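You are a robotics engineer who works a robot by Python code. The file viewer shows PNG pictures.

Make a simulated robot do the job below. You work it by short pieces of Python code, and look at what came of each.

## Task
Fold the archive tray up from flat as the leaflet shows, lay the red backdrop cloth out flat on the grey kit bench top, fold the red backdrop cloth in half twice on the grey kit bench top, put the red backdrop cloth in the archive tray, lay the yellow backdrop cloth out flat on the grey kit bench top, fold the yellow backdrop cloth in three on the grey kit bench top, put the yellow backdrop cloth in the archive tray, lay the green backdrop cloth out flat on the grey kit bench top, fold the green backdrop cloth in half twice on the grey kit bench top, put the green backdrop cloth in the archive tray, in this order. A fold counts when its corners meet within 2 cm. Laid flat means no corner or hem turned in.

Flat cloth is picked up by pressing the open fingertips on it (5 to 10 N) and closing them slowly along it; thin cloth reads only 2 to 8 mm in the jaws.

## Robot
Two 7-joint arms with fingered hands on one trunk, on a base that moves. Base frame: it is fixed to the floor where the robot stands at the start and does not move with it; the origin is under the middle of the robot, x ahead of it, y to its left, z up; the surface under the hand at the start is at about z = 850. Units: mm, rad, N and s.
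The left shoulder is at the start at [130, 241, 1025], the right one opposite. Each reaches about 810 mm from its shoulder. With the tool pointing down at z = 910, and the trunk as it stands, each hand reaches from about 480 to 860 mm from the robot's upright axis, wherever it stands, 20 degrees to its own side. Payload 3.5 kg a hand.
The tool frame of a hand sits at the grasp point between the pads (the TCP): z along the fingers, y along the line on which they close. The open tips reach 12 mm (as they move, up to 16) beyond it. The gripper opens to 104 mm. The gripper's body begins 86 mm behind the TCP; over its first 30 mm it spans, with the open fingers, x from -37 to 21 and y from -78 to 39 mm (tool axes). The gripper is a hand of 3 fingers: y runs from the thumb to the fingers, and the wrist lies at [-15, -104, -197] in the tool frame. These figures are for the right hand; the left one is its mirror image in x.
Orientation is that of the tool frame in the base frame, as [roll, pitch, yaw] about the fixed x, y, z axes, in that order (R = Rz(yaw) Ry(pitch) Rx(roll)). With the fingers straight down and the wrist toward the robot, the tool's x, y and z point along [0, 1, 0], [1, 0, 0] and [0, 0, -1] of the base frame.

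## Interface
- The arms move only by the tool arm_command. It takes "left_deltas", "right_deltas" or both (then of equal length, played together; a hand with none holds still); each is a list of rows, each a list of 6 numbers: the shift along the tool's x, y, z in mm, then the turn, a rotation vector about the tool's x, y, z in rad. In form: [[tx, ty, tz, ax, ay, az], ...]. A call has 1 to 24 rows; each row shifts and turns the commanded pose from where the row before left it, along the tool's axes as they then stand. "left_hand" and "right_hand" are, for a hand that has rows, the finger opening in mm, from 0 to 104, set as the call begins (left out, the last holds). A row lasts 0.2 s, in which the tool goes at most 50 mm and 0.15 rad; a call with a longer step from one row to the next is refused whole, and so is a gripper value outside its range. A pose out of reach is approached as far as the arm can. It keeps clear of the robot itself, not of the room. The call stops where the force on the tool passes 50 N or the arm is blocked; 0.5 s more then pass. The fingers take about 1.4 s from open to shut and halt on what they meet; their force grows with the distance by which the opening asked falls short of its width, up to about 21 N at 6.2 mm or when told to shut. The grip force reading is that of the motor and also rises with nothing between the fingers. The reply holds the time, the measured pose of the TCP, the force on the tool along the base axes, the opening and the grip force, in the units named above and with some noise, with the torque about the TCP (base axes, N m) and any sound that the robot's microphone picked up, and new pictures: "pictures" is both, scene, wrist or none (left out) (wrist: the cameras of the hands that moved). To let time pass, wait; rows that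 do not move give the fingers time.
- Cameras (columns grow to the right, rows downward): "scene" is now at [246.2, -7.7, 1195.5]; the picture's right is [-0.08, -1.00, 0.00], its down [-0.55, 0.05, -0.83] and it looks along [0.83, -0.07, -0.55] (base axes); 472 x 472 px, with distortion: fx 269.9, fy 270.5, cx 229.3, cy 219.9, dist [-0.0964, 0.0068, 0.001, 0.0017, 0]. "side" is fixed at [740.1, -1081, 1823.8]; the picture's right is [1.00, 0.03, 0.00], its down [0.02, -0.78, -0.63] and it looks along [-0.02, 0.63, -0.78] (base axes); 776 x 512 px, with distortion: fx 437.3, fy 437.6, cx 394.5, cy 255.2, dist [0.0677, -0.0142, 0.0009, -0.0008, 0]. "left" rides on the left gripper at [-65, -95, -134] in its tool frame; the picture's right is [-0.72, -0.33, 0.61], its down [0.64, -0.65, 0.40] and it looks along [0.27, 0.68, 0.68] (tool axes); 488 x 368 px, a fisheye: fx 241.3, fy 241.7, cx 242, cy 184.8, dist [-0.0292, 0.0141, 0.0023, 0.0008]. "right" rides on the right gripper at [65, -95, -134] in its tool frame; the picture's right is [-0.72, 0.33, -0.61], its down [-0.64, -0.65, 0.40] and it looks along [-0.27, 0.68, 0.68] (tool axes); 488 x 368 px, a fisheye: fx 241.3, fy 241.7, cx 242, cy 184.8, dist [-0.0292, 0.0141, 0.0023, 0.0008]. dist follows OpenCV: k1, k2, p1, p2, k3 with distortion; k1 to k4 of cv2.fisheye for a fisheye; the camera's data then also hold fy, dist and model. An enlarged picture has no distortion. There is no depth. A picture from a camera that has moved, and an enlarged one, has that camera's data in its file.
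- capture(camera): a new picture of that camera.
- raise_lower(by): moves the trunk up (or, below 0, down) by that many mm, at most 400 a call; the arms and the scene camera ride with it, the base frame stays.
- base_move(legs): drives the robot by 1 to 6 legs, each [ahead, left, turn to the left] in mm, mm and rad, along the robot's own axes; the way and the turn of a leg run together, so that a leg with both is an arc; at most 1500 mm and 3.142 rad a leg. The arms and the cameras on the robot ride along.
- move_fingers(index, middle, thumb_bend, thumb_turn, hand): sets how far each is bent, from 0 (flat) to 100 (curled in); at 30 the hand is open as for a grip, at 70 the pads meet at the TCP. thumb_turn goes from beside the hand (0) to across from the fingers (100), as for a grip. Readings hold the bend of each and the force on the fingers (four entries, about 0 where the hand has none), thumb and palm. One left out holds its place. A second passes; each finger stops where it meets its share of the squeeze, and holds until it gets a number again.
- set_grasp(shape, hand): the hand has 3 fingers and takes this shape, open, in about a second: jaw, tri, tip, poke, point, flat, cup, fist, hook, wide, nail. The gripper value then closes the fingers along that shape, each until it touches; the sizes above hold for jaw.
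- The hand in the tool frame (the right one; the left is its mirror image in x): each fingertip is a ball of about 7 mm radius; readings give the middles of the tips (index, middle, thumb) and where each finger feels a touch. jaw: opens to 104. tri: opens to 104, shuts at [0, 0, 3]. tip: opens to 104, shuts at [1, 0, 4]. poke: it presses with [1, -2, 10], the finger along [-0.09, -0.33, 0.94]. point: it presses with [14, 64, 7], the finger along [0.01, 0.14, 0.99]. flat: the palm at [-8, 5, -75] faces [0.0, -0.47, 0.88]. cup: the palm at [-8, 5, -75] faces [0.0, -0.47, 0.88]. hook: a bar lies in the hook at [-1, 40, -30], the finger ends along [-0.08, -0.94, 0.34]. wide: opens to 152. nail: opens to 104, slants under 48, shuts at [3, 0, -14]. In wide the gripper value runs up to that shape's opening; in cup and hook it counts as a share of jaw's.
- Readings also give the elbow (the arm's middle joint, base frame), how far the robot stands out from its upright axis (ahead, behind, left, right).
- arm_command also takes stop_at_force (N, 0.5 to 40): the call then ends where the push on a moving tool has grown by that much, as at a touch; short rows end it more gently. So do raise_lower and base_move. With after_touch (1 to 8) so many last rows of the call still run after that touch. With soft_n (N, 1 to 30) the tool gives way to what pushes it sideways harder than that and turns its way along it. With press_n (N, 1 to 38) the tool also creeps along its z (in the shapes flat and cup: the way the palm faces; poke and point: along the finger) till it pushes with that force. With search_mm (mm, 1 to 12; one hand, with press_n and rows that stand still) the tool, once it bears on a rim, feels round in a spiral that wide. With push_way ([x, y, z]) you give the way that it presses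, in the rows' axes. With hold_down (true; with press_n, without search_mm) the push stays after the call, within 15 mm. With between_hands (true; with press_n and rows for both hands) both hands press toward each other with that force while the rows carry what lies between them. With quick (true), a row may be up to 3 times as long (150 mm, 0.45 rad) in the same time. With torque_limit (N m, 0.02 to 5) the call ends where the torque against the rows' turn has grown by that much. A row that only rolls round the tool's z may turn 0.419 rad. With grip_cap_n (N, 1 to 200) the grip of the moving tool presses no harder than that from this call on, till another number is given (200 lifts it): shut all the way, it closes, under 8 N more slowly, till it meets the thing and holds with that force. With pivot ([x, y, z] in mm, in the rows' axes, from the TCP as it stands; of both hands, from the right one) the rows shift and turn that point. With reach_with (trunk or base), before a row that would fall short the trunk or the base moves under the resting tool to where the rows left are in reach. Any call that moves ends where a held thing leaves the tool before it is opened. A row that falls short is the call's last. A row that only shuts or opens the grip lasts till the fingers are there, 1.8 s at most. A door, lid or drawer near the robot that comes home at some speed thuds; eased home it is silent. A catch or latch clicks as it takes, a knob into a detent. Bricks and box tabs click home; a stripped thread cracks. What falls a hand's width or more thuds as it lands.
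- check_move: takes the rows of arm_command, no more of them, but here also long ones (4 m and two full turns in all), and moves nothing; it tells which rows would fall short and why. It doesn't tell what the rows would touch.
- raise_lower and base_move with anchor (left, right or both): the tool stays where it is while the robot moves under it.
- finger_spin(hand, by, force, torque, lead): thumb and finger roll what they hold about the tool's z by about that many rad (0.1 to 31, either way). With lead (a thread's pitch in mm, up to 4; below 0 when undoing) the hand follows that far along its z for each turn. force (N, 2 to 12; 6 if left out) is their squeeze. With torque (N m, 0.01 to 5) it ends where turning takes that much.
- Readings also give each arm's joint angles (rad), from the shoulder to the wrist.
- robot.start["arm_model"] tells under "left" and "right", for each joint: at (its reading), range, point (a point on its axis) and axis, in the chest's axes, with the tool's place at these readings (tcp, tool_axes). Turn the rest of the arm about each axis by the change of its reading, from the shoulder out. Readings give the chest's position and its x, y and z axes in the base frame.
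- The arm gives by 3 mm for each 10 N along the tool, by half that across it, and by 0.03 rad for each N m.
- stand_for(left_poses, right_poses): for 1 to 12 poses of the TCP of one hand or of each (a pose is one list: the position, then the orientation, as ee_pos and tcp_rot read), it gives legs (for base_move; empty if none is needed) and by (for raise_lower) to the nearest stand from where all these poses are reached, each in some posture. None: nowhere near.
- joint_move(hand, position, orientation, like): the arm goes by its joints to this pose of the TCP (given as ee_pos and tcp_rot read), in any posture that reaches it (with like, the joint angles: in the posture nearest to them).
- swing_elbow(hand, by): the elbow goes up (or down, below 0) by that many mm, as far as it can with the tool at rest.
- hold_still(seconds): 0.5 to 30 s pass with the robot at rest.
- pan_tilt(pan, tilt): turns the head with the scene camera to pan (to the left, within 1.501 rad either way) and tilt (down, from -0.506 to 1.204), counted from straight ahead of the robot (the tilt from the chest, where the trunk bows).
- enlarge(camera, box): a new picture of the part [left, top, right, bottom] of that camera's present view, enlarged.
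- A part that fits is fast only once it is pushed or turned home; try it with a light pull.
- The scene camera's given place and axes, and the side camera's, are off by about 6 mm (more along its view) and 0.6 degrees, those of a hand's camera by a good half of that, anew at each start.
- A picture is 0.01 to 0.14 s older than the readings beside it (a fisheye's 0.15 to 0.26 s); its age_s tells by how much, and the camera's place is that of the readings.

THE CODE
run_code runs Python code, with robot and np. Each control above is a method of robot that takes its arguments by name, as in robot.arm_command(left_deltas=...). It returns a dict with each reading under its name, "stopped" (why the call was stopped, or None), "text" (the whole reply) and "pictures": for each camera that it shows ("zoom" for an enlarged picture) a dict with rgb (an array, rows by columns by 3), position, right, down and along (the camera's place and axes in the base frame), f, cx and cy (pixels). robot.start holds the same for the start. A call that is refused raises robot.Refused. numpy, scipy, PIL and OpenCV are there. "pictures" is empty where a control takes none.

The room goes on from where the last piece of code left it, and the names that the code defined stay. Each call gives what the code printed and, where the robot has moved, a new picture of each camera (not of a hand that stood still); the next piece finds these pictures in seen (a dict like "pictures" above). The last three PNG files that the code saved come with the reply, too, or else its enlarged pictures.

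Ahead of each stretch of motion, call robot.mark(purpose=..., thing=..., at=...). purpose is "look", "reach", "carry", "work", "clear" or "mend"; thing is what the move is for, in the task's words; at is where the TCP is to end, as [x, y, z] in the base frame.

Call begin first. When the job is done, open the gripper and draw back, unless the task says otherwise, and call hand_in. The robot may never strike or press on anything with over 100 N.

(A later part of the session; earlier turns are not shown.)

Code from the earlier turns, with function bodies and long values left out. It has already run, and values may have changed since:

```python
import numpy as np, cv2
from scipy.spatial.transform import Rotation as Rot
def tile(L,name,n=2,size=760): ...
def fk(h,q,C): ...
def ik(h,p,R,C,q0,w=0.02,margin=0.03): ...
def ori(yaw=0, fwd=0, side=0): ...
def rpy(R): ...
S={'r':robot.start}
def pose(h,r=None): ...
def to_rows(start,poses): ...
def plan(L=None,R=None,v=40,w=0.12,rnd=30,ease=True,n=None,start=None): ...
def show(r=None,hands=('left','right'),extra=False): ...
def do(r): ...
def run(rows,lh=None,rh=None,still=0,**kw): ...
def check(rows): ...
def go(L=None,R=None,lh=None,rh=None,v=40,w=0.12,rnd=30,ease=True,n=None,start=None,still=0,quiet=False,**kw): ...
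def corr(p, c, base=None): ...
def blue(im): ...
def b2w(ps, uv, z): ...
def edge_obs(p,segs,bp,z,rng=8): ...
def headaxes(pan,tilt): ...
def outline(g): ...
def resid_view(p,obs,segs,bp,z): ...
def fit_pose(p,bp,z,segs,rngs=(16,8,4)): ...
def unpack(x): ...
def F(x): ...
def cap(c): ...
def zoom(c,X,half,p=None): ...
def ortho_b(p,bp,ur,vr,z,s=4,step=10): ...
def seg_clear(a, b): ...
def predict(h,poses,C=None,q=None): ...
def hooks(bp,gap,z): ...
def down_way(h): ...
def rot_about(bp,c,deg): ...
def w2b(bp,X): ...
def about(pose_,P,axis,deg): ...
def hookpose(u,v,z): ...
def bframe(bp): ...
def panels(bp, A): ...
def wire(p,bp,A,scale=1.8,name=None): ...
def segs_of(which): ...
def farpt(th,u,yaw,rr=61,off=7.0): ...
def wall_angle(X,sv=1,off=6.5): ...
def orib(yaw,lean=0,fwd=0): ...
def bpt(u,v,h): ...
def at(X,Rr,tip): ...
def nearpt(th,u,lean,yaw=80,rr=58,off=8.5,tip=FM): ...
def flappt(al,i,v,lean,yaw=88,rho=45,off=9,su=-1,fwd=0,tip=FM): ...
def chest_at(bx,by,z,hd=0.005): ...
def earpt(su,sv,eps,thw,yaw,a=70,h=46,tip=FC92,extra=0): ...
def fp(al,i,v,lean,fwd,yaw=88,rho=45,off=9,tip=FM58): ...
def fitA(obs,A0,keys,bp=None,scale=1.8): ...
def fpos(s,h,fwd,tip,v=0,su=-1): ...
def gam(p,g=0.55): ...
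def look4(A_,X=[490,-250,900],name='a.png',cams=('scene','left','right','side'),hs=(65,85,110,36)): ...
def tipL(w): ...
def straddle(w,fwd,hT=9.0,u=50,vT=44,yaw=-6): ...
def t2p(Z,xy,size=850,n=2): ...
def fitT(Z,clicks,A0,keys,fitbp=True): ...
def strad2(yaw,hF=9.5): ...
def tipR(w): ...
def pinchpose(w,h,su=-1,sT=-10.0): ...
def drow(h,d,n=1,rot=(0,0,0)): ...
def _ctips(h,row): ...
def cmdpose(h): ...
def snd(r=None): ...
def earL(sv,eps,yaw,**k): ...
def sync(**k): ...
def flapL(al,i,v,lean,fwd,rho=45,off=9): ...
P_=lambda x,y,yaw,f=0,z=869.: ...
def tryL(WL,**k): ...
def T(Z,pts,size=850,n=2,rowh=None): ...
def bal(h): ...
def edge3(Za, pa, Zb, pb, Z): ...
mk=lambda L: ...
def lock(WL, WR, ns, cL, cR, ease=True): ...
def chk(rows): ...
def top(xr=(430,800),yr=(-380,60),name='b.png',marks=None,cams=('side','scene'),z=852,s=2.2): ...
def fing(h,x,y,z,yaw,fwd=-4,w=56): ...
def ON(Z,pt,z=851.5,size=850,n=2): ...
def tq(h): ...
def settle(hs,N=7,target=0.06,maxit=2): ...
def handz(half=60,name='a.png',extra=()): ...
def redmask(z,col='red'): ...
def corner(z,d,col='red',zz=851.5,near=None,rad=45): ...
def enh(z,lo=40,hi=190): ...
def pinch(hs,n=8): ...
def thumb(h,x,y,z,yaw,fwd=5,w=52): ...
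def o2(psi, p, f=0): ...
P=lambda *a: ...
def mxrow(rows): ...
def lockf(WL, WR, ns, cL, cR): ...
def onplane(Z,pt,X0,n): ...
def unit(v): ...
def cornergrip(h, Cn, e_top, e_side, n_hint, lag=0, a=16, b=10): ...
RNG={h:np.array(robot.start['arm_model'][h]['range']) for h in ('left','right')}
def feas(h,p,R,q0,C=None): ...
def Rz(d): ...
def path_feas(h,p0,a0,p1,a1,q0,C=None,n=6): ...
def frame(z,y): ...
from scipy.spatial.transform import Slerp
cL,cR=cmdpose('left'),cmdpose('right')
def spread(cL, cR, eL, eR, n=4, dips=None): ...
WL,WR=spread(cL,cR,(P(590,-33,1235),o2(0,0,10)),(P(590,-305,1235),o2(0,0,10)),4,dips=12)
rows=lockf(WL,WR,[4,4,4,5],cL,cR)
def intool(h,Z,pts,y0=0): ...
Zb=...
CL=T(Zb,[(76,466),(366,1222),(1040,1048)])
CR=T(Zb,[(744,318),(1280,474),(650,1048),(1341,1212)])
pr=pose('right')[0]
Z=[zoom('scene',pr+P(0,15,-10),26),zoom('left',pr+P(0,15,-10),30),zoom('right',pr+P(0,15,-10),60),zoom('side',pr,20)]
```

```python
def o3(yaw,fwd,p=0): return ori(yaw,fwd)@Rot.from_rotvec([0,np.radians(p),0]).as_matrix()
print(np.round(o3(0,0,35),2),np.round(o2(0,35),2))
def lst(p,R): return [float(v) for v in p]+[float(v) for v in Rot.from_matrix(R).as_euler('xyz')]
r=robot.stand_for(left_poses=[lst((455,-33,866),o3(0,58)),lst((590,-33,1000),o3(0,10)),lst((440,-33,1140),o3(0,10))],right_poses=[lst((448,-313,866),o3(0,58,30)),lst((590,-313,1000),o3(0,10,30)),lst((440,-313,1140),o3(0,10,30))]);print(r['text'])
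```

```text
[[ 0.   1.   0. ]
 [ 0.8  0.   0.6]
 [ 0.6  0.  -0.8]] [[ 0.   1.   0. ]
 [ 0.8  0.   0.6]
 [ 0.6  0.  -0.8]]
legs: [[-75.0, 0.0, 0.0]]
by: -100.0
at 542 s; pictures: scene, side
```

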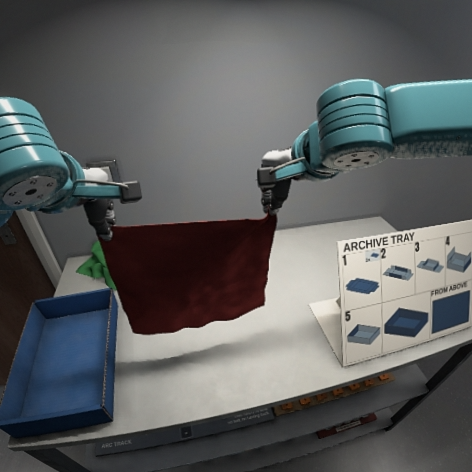

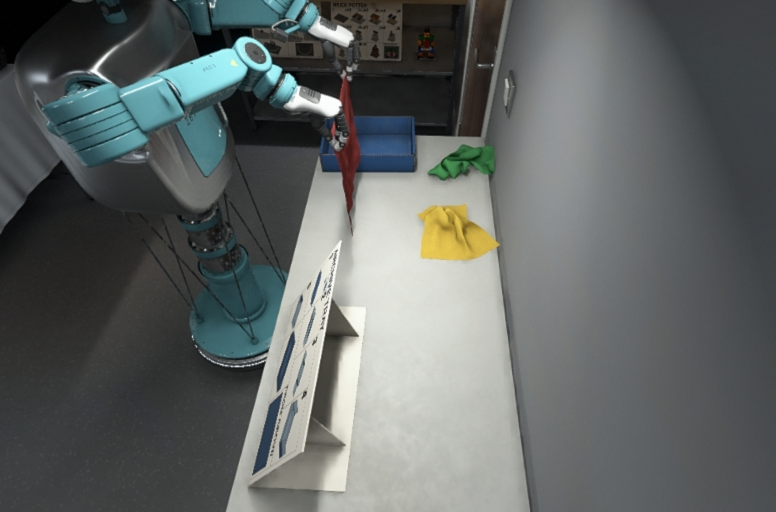

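```python
def seq(h,L,C,q0,verbose=True):
    q=np.array(q0);worst=0;out=[]
    for p,R_ in L:
        q,ep,er=ik(h,np.array(p,float),R_,C,q);m=np.minimum(q-RNG[h][:,0],RNG[h][:,1]-q);pp,RR,pts=fk(h,q,C)
        out.append((round(ep),round(er,2),round(m.min(),2),int(m.argmin())+1,int(min(seg_clear(pts[1],pts[3]),seg_clear(pts[3],pts[5]),seg_clear(pts[5],pp)))))
    return out
qL0=np.array(S['r']['left_joint angles']);qR0=np.array(S['r']['right_joint angles'])
LL=[(P(480,-33,1140),o3(0,10)),(P(620,-33,1000),o3(0,10)),(P(490,-33,868),o3(0,45)),fing('left',600,-60,857,40,-6),fing('left',690,-130,857,-45,-6),(P(430,-110,880),o3(-15,40)),(P(425,-110,858),o3(-15,62)),(P(440,-110,1170),o3(-15,10))]
LR=[(P(480,-313,1140),o3(0,10,30)),(P(620,-313,1000),o3(0,10,30)),(P(490,-313,868),o3(0,45,30)),fing('right',510,-290,857,40,-6),fing('right',450,-220,857,-45,-6),(P(425,-230,880),o3(15,40)),(P(420,-230,858),o3(15,62)),(P(440,-230,1170),o3(15,10))]
for bx in (30,0,-30):
    for cz in (1220,1160):
        C=chest_at(bx,-150,cz)
        print(bx,cz);print('  L',[tuple(float(v) for v in o) for o in seq('left',LL,C,qL0)]);print('  R',[tuple(float(v) for v in o) for o in seq('right',LR,C,qR0)])
```

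```text
30 1220
  L [(0.0, 0.0, 0.03, 6.0, 459.0), (0.0, 0.0, 0.59, 6.0, 445.0), (0.0, 0.0, 0.45, 6.0, 442.0), (0.0, 0.0, 0.2, 6.0, 355.0), (0.0, 0.0, 0.44, 2.0, 406.0), (0.0, 0.0, 0.1, 2.0, 366.0), (0.0, 0.0, 0.38, 2.0, 366.0), (44.0, 0.3, 0.03, 6.0, 374.0)]
  R [(0.0, 0.0, 0.11, 4.0, 204.0), (0.0, 0.0, 0.58, 3.0, 104.0), (0.0, 0.0, 0.3, 7.0, 126.0), (0.0, 0.0, 0.03, 3.0, 144.0), (0.0, 0.0, 0.22, 7.0, 282.0), (0.0, 0.0, 0.03, 3.0, 211.0), (0.0, 0.0, 0.03, 6.0, 207.0), (0.0, 0.0, 0.15, 4.0, 284.0)]
30 1160
  L [(0.0, 0.0, 0.03, 6.0, 459.0), (0.0, 0.0, 0.52, 6.0, 445.0), (0.0, 0.0, 0.25, 4.0, 442.0), (0.0, 0.0, 0.03, 6.0, 355.0), (0.0, 0.0, 0.55, 2.0, 406.0), (0.0, 0.0, 0.12, 4.0, 366.0), (0.0, 0.0, 0.3, 2.0, 366.0), (61.0, 0.42, 0.03, 2.0, 371.0)]
  R [(0.0, 0.0, 0.14, 4.0, 204.0), (0.0, 0.0, 0.59, 4.0, 104.0), (0.0, 0.0, 0.31, 4.0, 126.0), (0.0, 0.0, 0.03, 3.0, 144.0), (0.0, 0.0, 0.2, 7.0, 282.0), (0.0, 0.0, 0.03, 6.0, 176.0), (0.0, 0.0, 0.03, 6.0, 169.0), (0.0, 0.0, 0.03, 6.0, 239.0)]
0 1220
  L [(0.0, 0.0, 0.03, 6.0, 459.0), (0.0, 0.0, 0.62, 6.0, 445.0), (0.0, 0.0, 0.56, 4.0, 442.0), (0.0, 0.0, 0.28, 6.0, 355.0), (2.0, 0.01, 0.2, 4.0, 406.0), (0.0, 0.0, 0.03, 2.0, 366.0), (0.0, 0.0, 0.38, 2.0, 366.0), (38.0, 0.26, 0.03, 6.0, 375.0)]
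  R [(0.0, 0.0, 0.23, 4.0, 204.0), (0.0, 0.0, 0.56, 3.0, 104.0), (0.0, 0.0, 0.25, 7.0, 126.0), (0.0, 0.0, 0.03, 3.0, 144.0), (0.0, 0.0, 0.23, 3.0, 282.0), (0.0, 0.0, 0.03, 3.0, 242.0), (0.0, 0.0, 0.03, 3.0, 228.0), (0.0, 0.0, 0.25, 4.0, 300.0)]
0 1160
  L [(0.0, 0.0, 0.03, 6.0, 459.0), (0.0, 0.0, 0.54, 6.0, 445.0), (0.0, 0.0, 0.32, 4.0, 442.0), (0.0, 0.0, 0.1, 6.0, 355.0), (0.0, 0.0, 0.43, 2.0, 406.0), (0.0, 0.0, 0.12, 2.0, 366.0), (0.0, 0.0, 0.31, 2.0, 366.0), (55.0, 0.37, 0.03, 2.0, 372.0)]
  R [(0.0, 0.0, 0.24, 4.0, 204.0), (0.0, 0.0, 0.59, 3.0, 104.0), (0.0, 0.0, 0.38, 4.0, 126.0), (0.0, 0.0, 0.44, 3.0, 144.0), (0.0, 0.0, 0.36, 7.0, 254.0), (0.0, 0.0, 0.03, 3.0, 212.0), (0.0, 0.0, 0.03, 6.0, 190.0), (0.0, 0.0, 0.13, 6.0, 270.0)]
-30 1220
  L [(0.0, 0.0, 0.11, 6.0, 459.0), (0.0, 0.0, 0.69, 6.0, 445.0), (0.0, 0.0, 0.64, 4.0, 442.0), (0.0, 0.0, 0.35, 2.0, 355.0), (17.0, 0.08, 0.17, 4.0, 403.0), (0.0, 0.0, 0.03, 2.0, 366.0), (0.0, 0.0, 0.35, 2.0, 366.0), (29.0, 0.18, 0.03, 2.0, 387.0)]
  R [(0.0, 0.0, 0.35, 4.0, 204.0), (0.0, 0.0, 0.52, 3.0, 104.0), (0.0, 0.0, 0.19, 7.0, 126.0), (0.0, 0.0, 0.03, 3.0, 145.0), (0.0, 0.0, 0.14, 3.0, 282.0), (0.0, 0.0, 0.03, 3.0, 245.0), (0.0, 0.0, 0.03, 3.0, 243.0), (0.0, 0.0, 0.35, 4.0, 300.0)]
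-30 1160
  L [(0.0, 0.0, 0.03, 6.0, 459.0), (0.0, 0.0, 0.57, 6.0, 445.0), (0.0, 0.0, 0.4, 4.0, 442.0), (0.0, 0.0, 0.18, 6.0, 355.0), (2.0, 0.01, 0.2, 4.0, 406.0), (0.0, 0.0, 0.03, 2.0, 366.0), (0.0, 0.0, 0.3, 2.0, 366.0), (48.0, 0.31, 0.03, 2.0, 375.0)]
  R [(0.0, 0.0, 0.35, 4.0, 204.0), (0.0, 0.0, 0.59, 3.0, 104.0), (0.0, 0.0, 0.4, 7.0, 126.0), (0.0, 0.0, 0.62, 4.0, 144.0), (0.0, 0.0, 0.24, 6.0, 238.0), (0.0, 0.0, 0.03, 3.0, 245.0), (0.0, 0.0, 0.03, 3.0, 214.0), (0.0, 0.0, 0.29, 6.0, 300.0)]
at 542 s; pictures: none, as the robot has not moved
```

```python
robot.mark(purpose='work',thing='red backdrop cloth',at=[650,-22,1006])
do(robot.base_move(legs=[[-105,0,0]]))
do(robot.raise_lower(by=-70));show(S['r'])
cL,cR=cmdpose('left'),cmdpose('right');print(cL[0],cR[0])
yl,yr=-23,-303
path=[(482,1150,10),(520,1114,8),(585,1060,8),(650,1006,10)]
WL=[(P(x,yl,z),o3(0,f)) for x,z,f in path];WR=[(P(x,yr,z),o3(0,f,32)) for x,z,f in path]
predict('right',WR)
rows=lockf(WL,WR,[6,4,5,6],cL,cR)
if chk(rows):
    run(rows,still=2);show(S['r'])
    X=P(600,-165,900)
    Z=[zoom('scene',X,120),zoom('side',X,75),zoom('left',P(560,-60,870),130),zoom('right',P(560,-260,870),130)]
    tile([gam(z,0.65) for z in Z],'a.png',2,850)
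```

```text
t 545.4 stopped: None base [-9.5, -117.3, 0.005]
  left [ 484.8  -32.2 1168.4] z [ 0.2 -0.  -1. ] y [1.  0.  0.2] F [1.3, 0.6, 0.4] w 0.1 g 21.6 ff [0.0, 0.0, 0.0, 0.0, 0.0, 0.0]
  right [ 483.1 -303.4 1167.2] z [ 0.2  0.  -1. ] y [1.  0.  0.2] F [0.9, -0.7, -0.5] w 0.1 g 21.6 ff [0.0, 0.0, 0.0, 0.0, 0.1, 0.0]
[ 485.   -33.2 1166.5] [ 484.8 -304.9 1165.2]
right [ 482. -303. 1150.] err 0.0 0.0 q [1.42, 1.2, -1.11, 2.2, 1.17, -0.94, 1.23] elbow [ 178.  -629.4 1221.6] wrist [ 351.5 -420.4 1288.7] leaflet 214
right [ 520. -303. 1114.] err 0.0 0.0 q [1.37, 1.11, -1.16, 2.03, 1.15, -0.88, 1.15] elbow [ 200.4 -615.7 1206.8] wrist [ 394.4 -420.4 1257.1] leaflet 186
right [ 585. -303. 1060.] err 0.0 0.0 q [1.31, 0.95, -1.21, 1.73, 1.15, -0.74, 0.98] elbow [ 235.  -586.3 1182.5] wrist [ 459.3 -420.4 1203.1] leaflet 141
right [ 650. -303. 1006.] err 0.0 0.0 q [1.26, 0.76, -1.24, 1.35, 1.25, -0.58, 0.72] elbow [ 268.7 -543.9 1157.3] wrist [ 519.4 -420.3 1144.7] leaflet 97
21 rows [(np.float64(17.8), np.float64(0.012)), (np.float64(17.8), np.float64(0.145))] every row is in reach
left fingertips at the last pose, as now bent (base frame): [[655.0, -29.0, 1002.0], [651.0, -12.0, 1001.0], [643.0, -23.0, 1001.0]]
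right fingertips at the last pose, as now bent (base frame): [[653.0, -295.0, 1007.0], [655.0, -306.0, 998.0], [649.0, -302.0, 1004.0]]
t 554.2 stopped: None base [-9.5, -117.3, 0.005]
  left [ 649.   -22.8 1005.6] z [ 0.2  0.  -1. ] y [1.  0.  0.2] F [-0.3, -0.5, -0.9] w 0.1 g 20.7 ff [0.0, 0.0, 0.0, 0.0, 0.1, 0.0]
  right [ 649.5 -303.3 1007.7] z [ 0.1  0.5 -0.8] y [ 1.  -0.   0.2] F [-1.0, -0.5, 0.4] w 0.1 g 20.8 ff [0.0, 0.0, 0.0, 0.1, 0.1, 0.0]
   left_mean force : [0.15, -0.13, -0.17]
   right_mean force : [-0.07, -0.08, -0.66]
   left joints allow a turn about the tool's z of : [1.396, -1.222]
   right joints allow a turn about the tool's z of : [1.745, -0.175]
at 555 s; pictures: scene, right, left, side, a.png
```

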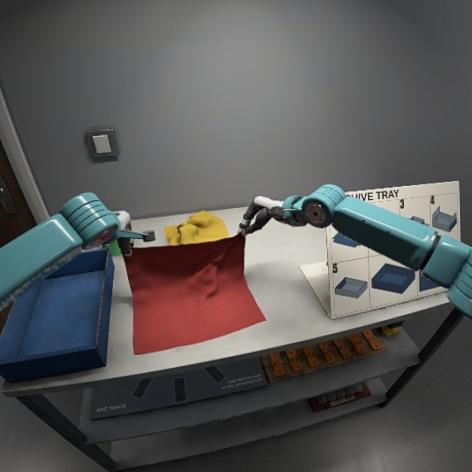

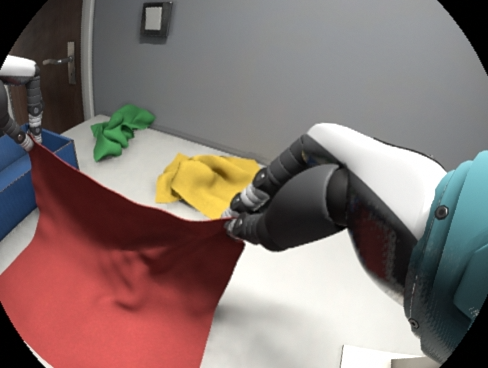

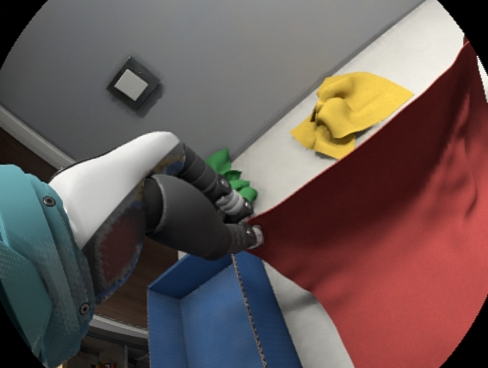

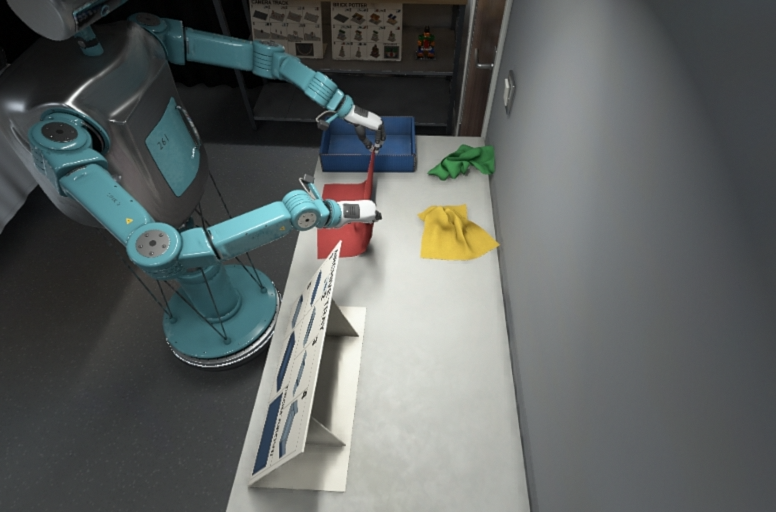

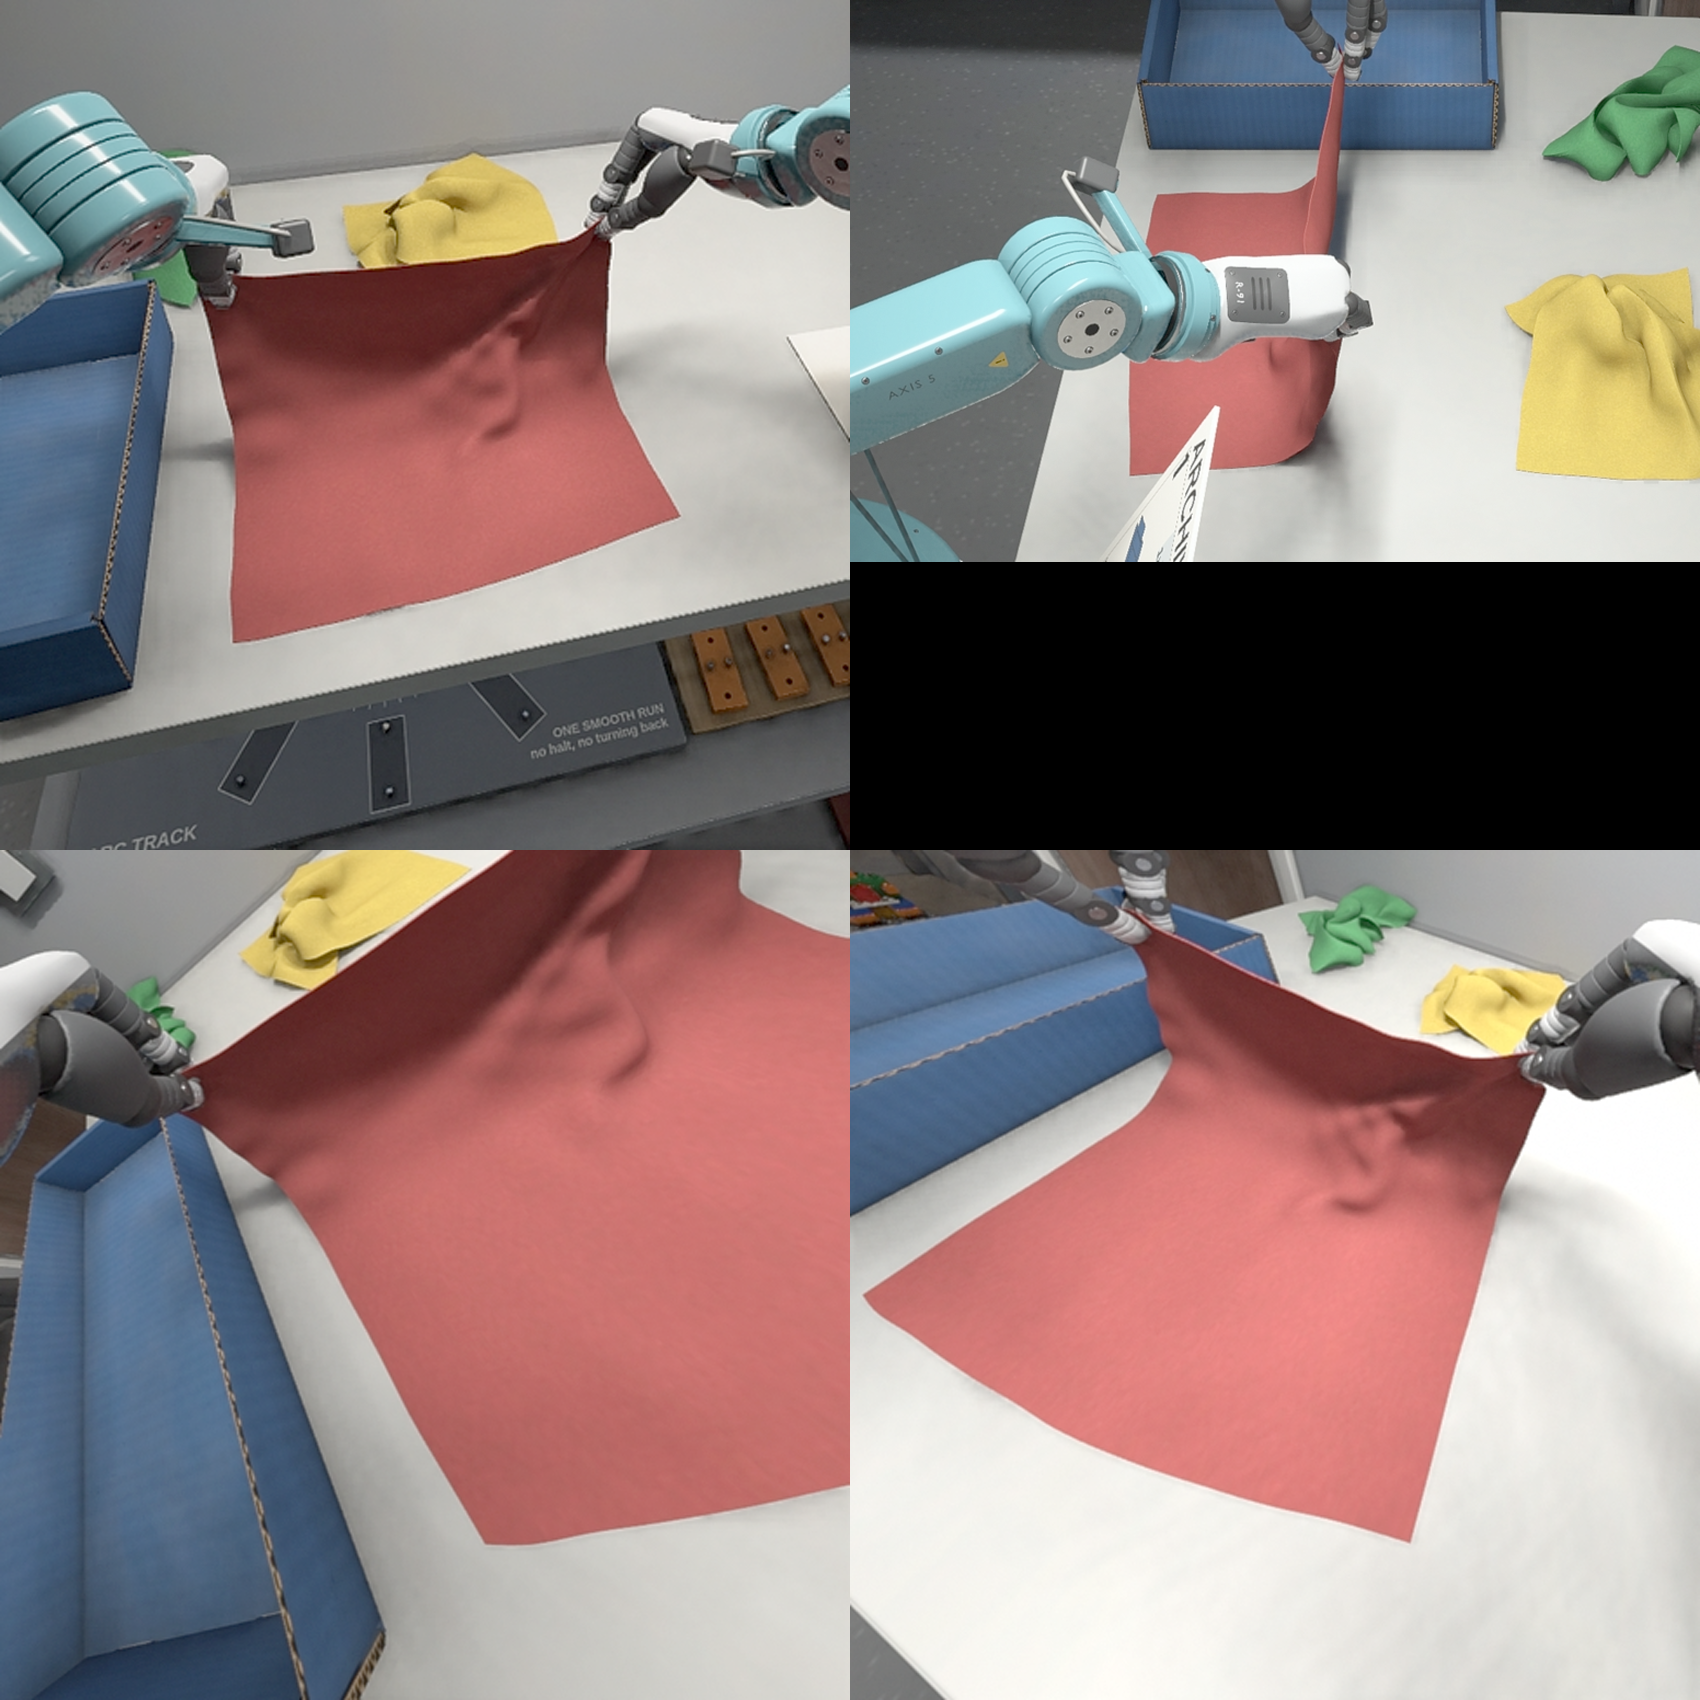

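```python
CL=T(Z,[(233,642),(1155,194),(485,1543),(863,1295)])
CR=T(Z,[(680,516),(1130,475),(1412,1542)])
print('left edge');E=edge3(Z,[(1135,1118),(1155,1097),(1170,1062),(1162,1020),(1148,985),(1142,950)],Z,[(233,642),(237,500),(235,430),(225,385),(212,340),(203,298)],Z)
print('right edge');E=edge3(Z,[(650,462),(620,405),(607,365),(607,300),(610,250)],Z,[(1412,1542),(1470,1310),(1500,1205),(1520,1150),(1545,1092)],Z)
for pt in [(1080,1440),(1240,1495)]: print(ON(Z,pt))
```

```text
[479.7  -9.1 850.9] [0.9 1.6 1.5 0.5] [[480.1, -9.9], [478.9, -11.0], [480.0, -7.6], [479.9, -8.5]]
[ 499.3 -319.7  849.8] [0.2 0.3 0.4] [[498.7, -319.4], [499.9, -320.9], [499.1, -319.5]]
left edge
[592.2  -7.  853.5] 0.5
[608.3  -7.4 861.7] 0.3
[627.2 -10.3 887. ] 0.0
[637.7  -9.9 924.4] 0.1
[642.1  -9.1 953.8] 0.4
[650.   -8.6 979.3] 0.2
right edge
[ 547.9 -312.8  852.7] 0.4
[ 602.9 -305.9  858. ] 0.0
[ 634.2 -303.4  873. ] 0.2
[ 650.7 -306.1  930.2] 0.4
[ 656.4 -309.3  976.2] 0.5
[ 479.1 -161.2  851.5]
[ 479.1 -161.2  851.5]
[ 487.8 -240.1  851.5]
[ 487.8 -240.1  851.5]
at 555 s; pictures: none, as the robot has not moved
```

```python
cL,cR=cmdpose('left'),cmdpose('right')
path=[(615,996,12),(568,978,22),(531,948,32)]
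WL=[(P(x,-24-i,z),o3(1+i,f)) for i,(x,z,f) in enumerate(path)]
WR=[(P(x+(10,16,18)[i],-305-1.5*i,z),o3(1+i,f,32)) for i,(x,z,f) in enumerate(path)]
predict('right',WR)
rows=lockf(WL,WR,[3,3,4],cL,cR)
if chk(rows):
    robot.mark(purpose='work',thing='red backdrop cloth',at=[491,-27,868])
    run(rows,still=2);show(S['r'])
    X=P(570,-165,880)
    Z=[zoom('scene',X,100),zoom('side',X,70),zoom('left',P(540,-40,860),130),zoom('right',P(560,-290,860),130)]
    tile([gam(z,0.65) for z in Z],'a.png',2,850)
```

```text
right [ 625. -305.  996.] err 0.0 0.0 q [1.16, 0.82, -1.17, 1.5, 1.12, -0.56, 0.79] elbow [ 248.7 -562.8 1142.2] wrist [ 491.8 -424.7 1130. ] leaflet 102
right [ 584.  -306.5  978. ] err 0.0 0.0 q [0.85, 0.91, -0.97, 1.73, 0.74, -0.43, 0.96] elbow [ 198.7 -583.3 1104.3] wrist [ 431.7 -429.3 1086.5] leaflet 115
right [ 549. -308.  948.] err 0.0 0.0 q [0.47, 0.86, -0.69, 1.8, 0.44, -0.26, 0.94] elbow [ 143.2 -577.2 1053.5] wrist [ 382.4 -434.3 1027.7] leaflet 119
10 rows [(np.float64(18.2), np.float64(0.069)), (np.float64(16.3), np.float64(0.069))] every row is in reach
left fingertips at the last pose, as now bent (base frame): [[536.0, -33.0, 946.0], [533.0, -16.0, 945.0], [526.0, -28.0, 941.0]]
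right fingertips at the last pose, as now bent (base frame): [[550.0, -300.0, 949.0], [556.0, -311.0, 942.0], [549.0, -308.0, 946.0]]
t 557.7 stopped: None base [-9.4, -117.3, 0.005]
  left [532.1 -27.6 947.2] z [ 0.5  0.  -0.8] y [0.8 0.  0.5] F [0.4, -0.6, -0.5] w 0.1 g 21.3 ff [0.0, 0.0, 0.1, 0.0, 0.0, 0.1]
  right [ 546.8 -308.3  947.4] z [ 0.4  0.6 -0.7] y [0.8 0.  0.5] F [0.0, 0.8, 0.1] w 0.1 g 20.9 ff [0.1, 0.1, 0.0, 0.0, 0.0, 0.0]
   left_mean force : [-0.09, -0.6, 0.38]
   right_mean force : [0.01, 0.65, -0.12]
   left joints allow a turn about the tool's z of : [1.745, -1.571]
   right joints allow a turn about the tool's z of : [2.793, -5.236]
at 558 s; pictures: scene, right, left, side, a.png
```

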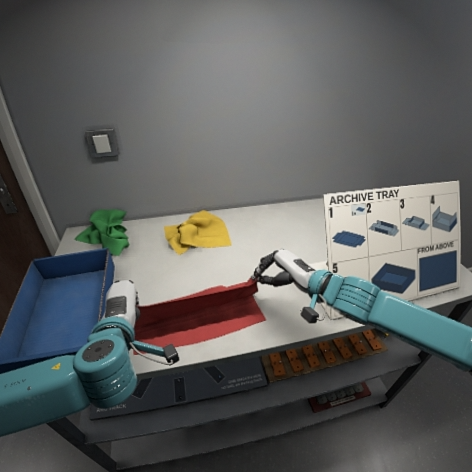

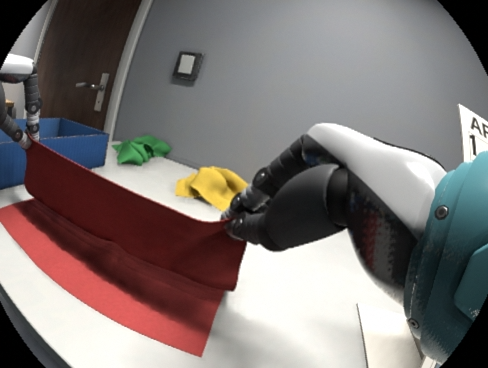

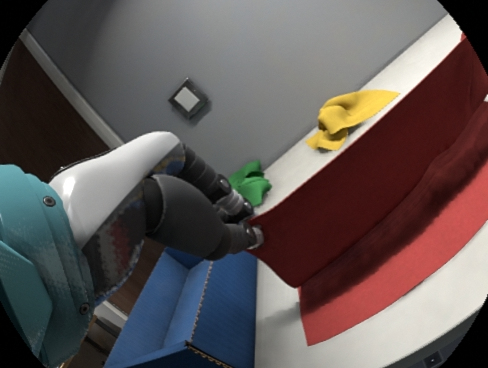

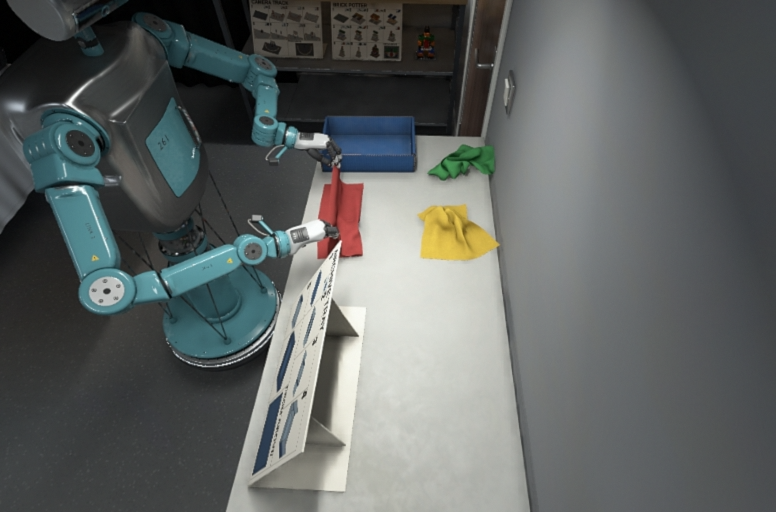

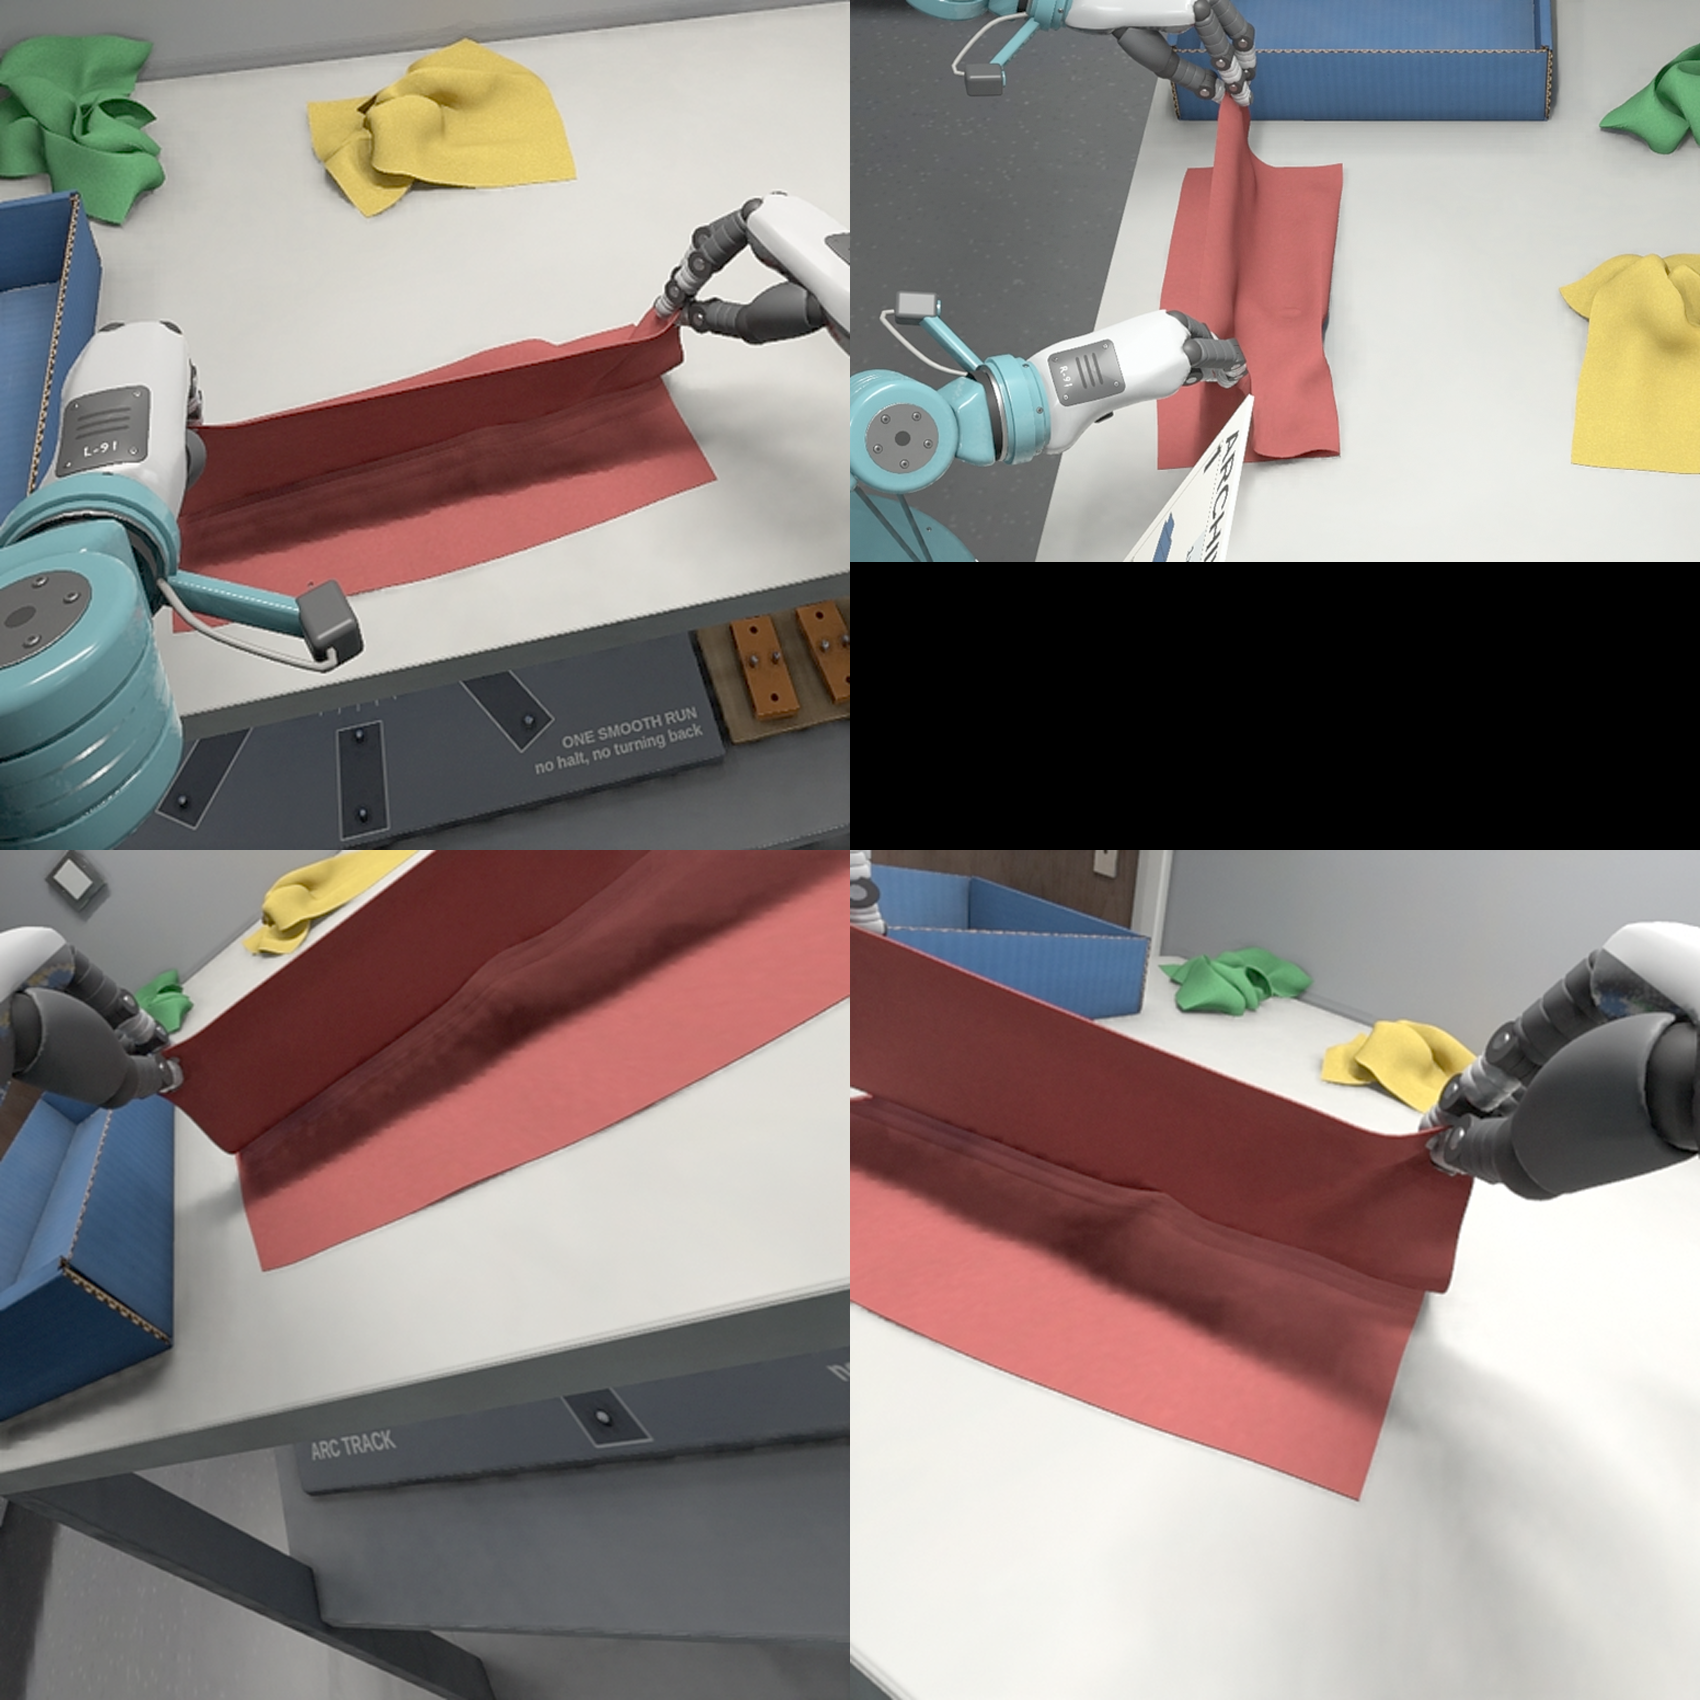

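```python
CL=T(Z,[(174,632),(1187,169),(264,1271)])
CR=T(Z,[(717,480),(1158,469),(1360,1499)])
for pt in [(1342,165),(1336,230),(1328,300),(1322,345),(1338,420),(1339,455)]: ON(Z,pt,855)
ZZ=top((440,700),(-360,30),z=854,s=2.6)
```

```text
[480.5  -9.  849.3] [0.9 0.8 1.5] [[480.0, -10.1], [481.0, -12.1], [479.2, -8.4]]
[ 499.9 -320.1  850. ] [1.1 0.1 1.2] [[497.9, -319.4], [500.1, -321.0], [500.7, -320.2]]
[607.   -8.5 855. ]
[607.7 -83.4 855. ]
[ 607.3 -158.8  855. ]
[ 606.4 -204.7  855. ]
[ 623.6 -276.4  855. ]
[ 626.6 -308.3  855. ]
at 558 s; pictures: none, as the robot has not moved
```

```python
cL,cR=cmdpose('left'),cmdpose('right')
pathL=[(575,985,22),(622,1002,12),(662,986,10)]
WL=[(P(x,-26,z),o3(3,f)) for x,z,f in pathL];WR=[(P(x+18,-307,z),o3(3,f,32)) for x,z,f in pathL]
predict('right',WR)
rows=lockf(WL,WR,[3,3,4],cL,cR)
robot.mark(purpose='mend',thing='red backdrop cloth',at=[662,-26,986])
if chk(rows):
    run(rows,still=2)
    X=P(600,-165,900)
    Z=[zoom('scene',X,120),zoom('side',X,75),zoom('left',P(560,-60,870),130),zoom('right',P(560,-260,870),130)]
    tile([gam(z,0.65) for z in Z],'a.png',2,850);show(S['r'])
```

```text
right [ 593. -307.  985.] err 0.0 0.0 q [0.9, 0.9, -0.98, 1.69, 0.85, -0.42, 0.86] elbow [ 205.6 -580.1 1108. ] wrist [ 442.8 -432.3 1093.4] leaflet 110
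right [ 640. -307. 1002.] err 0.0 0.0 q [1.1, 0.74, -0.98, 1.39, 1.23, -0.66, 0.55] elbow [ 255.5 -544.8 1124.2] wrist [ 511.  -431.2 1136. ] leaflet 91
right [ 680. -307.  986.] err 0.0 0.0 q [1.16, 0.58, -0.96, 1.08, 1.36, -0.68, 0.31] elbow [ 285.7 -504.3 1124.7] wrist [ 555.7 -431.  1124.7] leaflet 66
10 rows [(np.float64(20.7), np.float64(0.068)), (np.float64(20.6), np.float64(0.068))] every row is in reach
left fingertips at the last pose, as now bent (base frame): [[667.0, -32.0, 982.0], [663.0, -16.0, 982.0], [655.0, -27.0, 982.0]]
right fingertips at the last pose, as now bent (base frame): [[681.0, -299.0, 986.0], [684.0, -311.0, 977.0], [679.0, -306.0, 984.0]]
t 560.7 stopped: None base [-9.4, -117.3, 0.005]
  left [663.2 -26.1 986.7] z [ 0.2  0.  -1. ] y [1.  0.1 0.2] F [0.3, -0.5, -0.5] w 0.1 g 21.0 ff [0.1, 0.0, 0.0, 0.0, 0.0, 0.1]
  right [ 680.1 -307.1  985.1] z [ 0.1  0.5 -0.8] y [1.  0.1 0.2] F [-0.5, 1.0, 0.0] w 0.1 g 21.1 ff [0.0, 0.1, 0.0, 0.0, 0.0, 0.0]
   left_mean force : [0.3, -0.15, -0.13]
   right_mean force : [-0.15, 0.26, 0.08]
   left joints allow a turn about the tool's z of : [1.396, -1.047]
   right joints allow a turn about the tool's z of : [0.0, 0.0]
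at 563 s; pictures: scene, right, left, side, a.png
```

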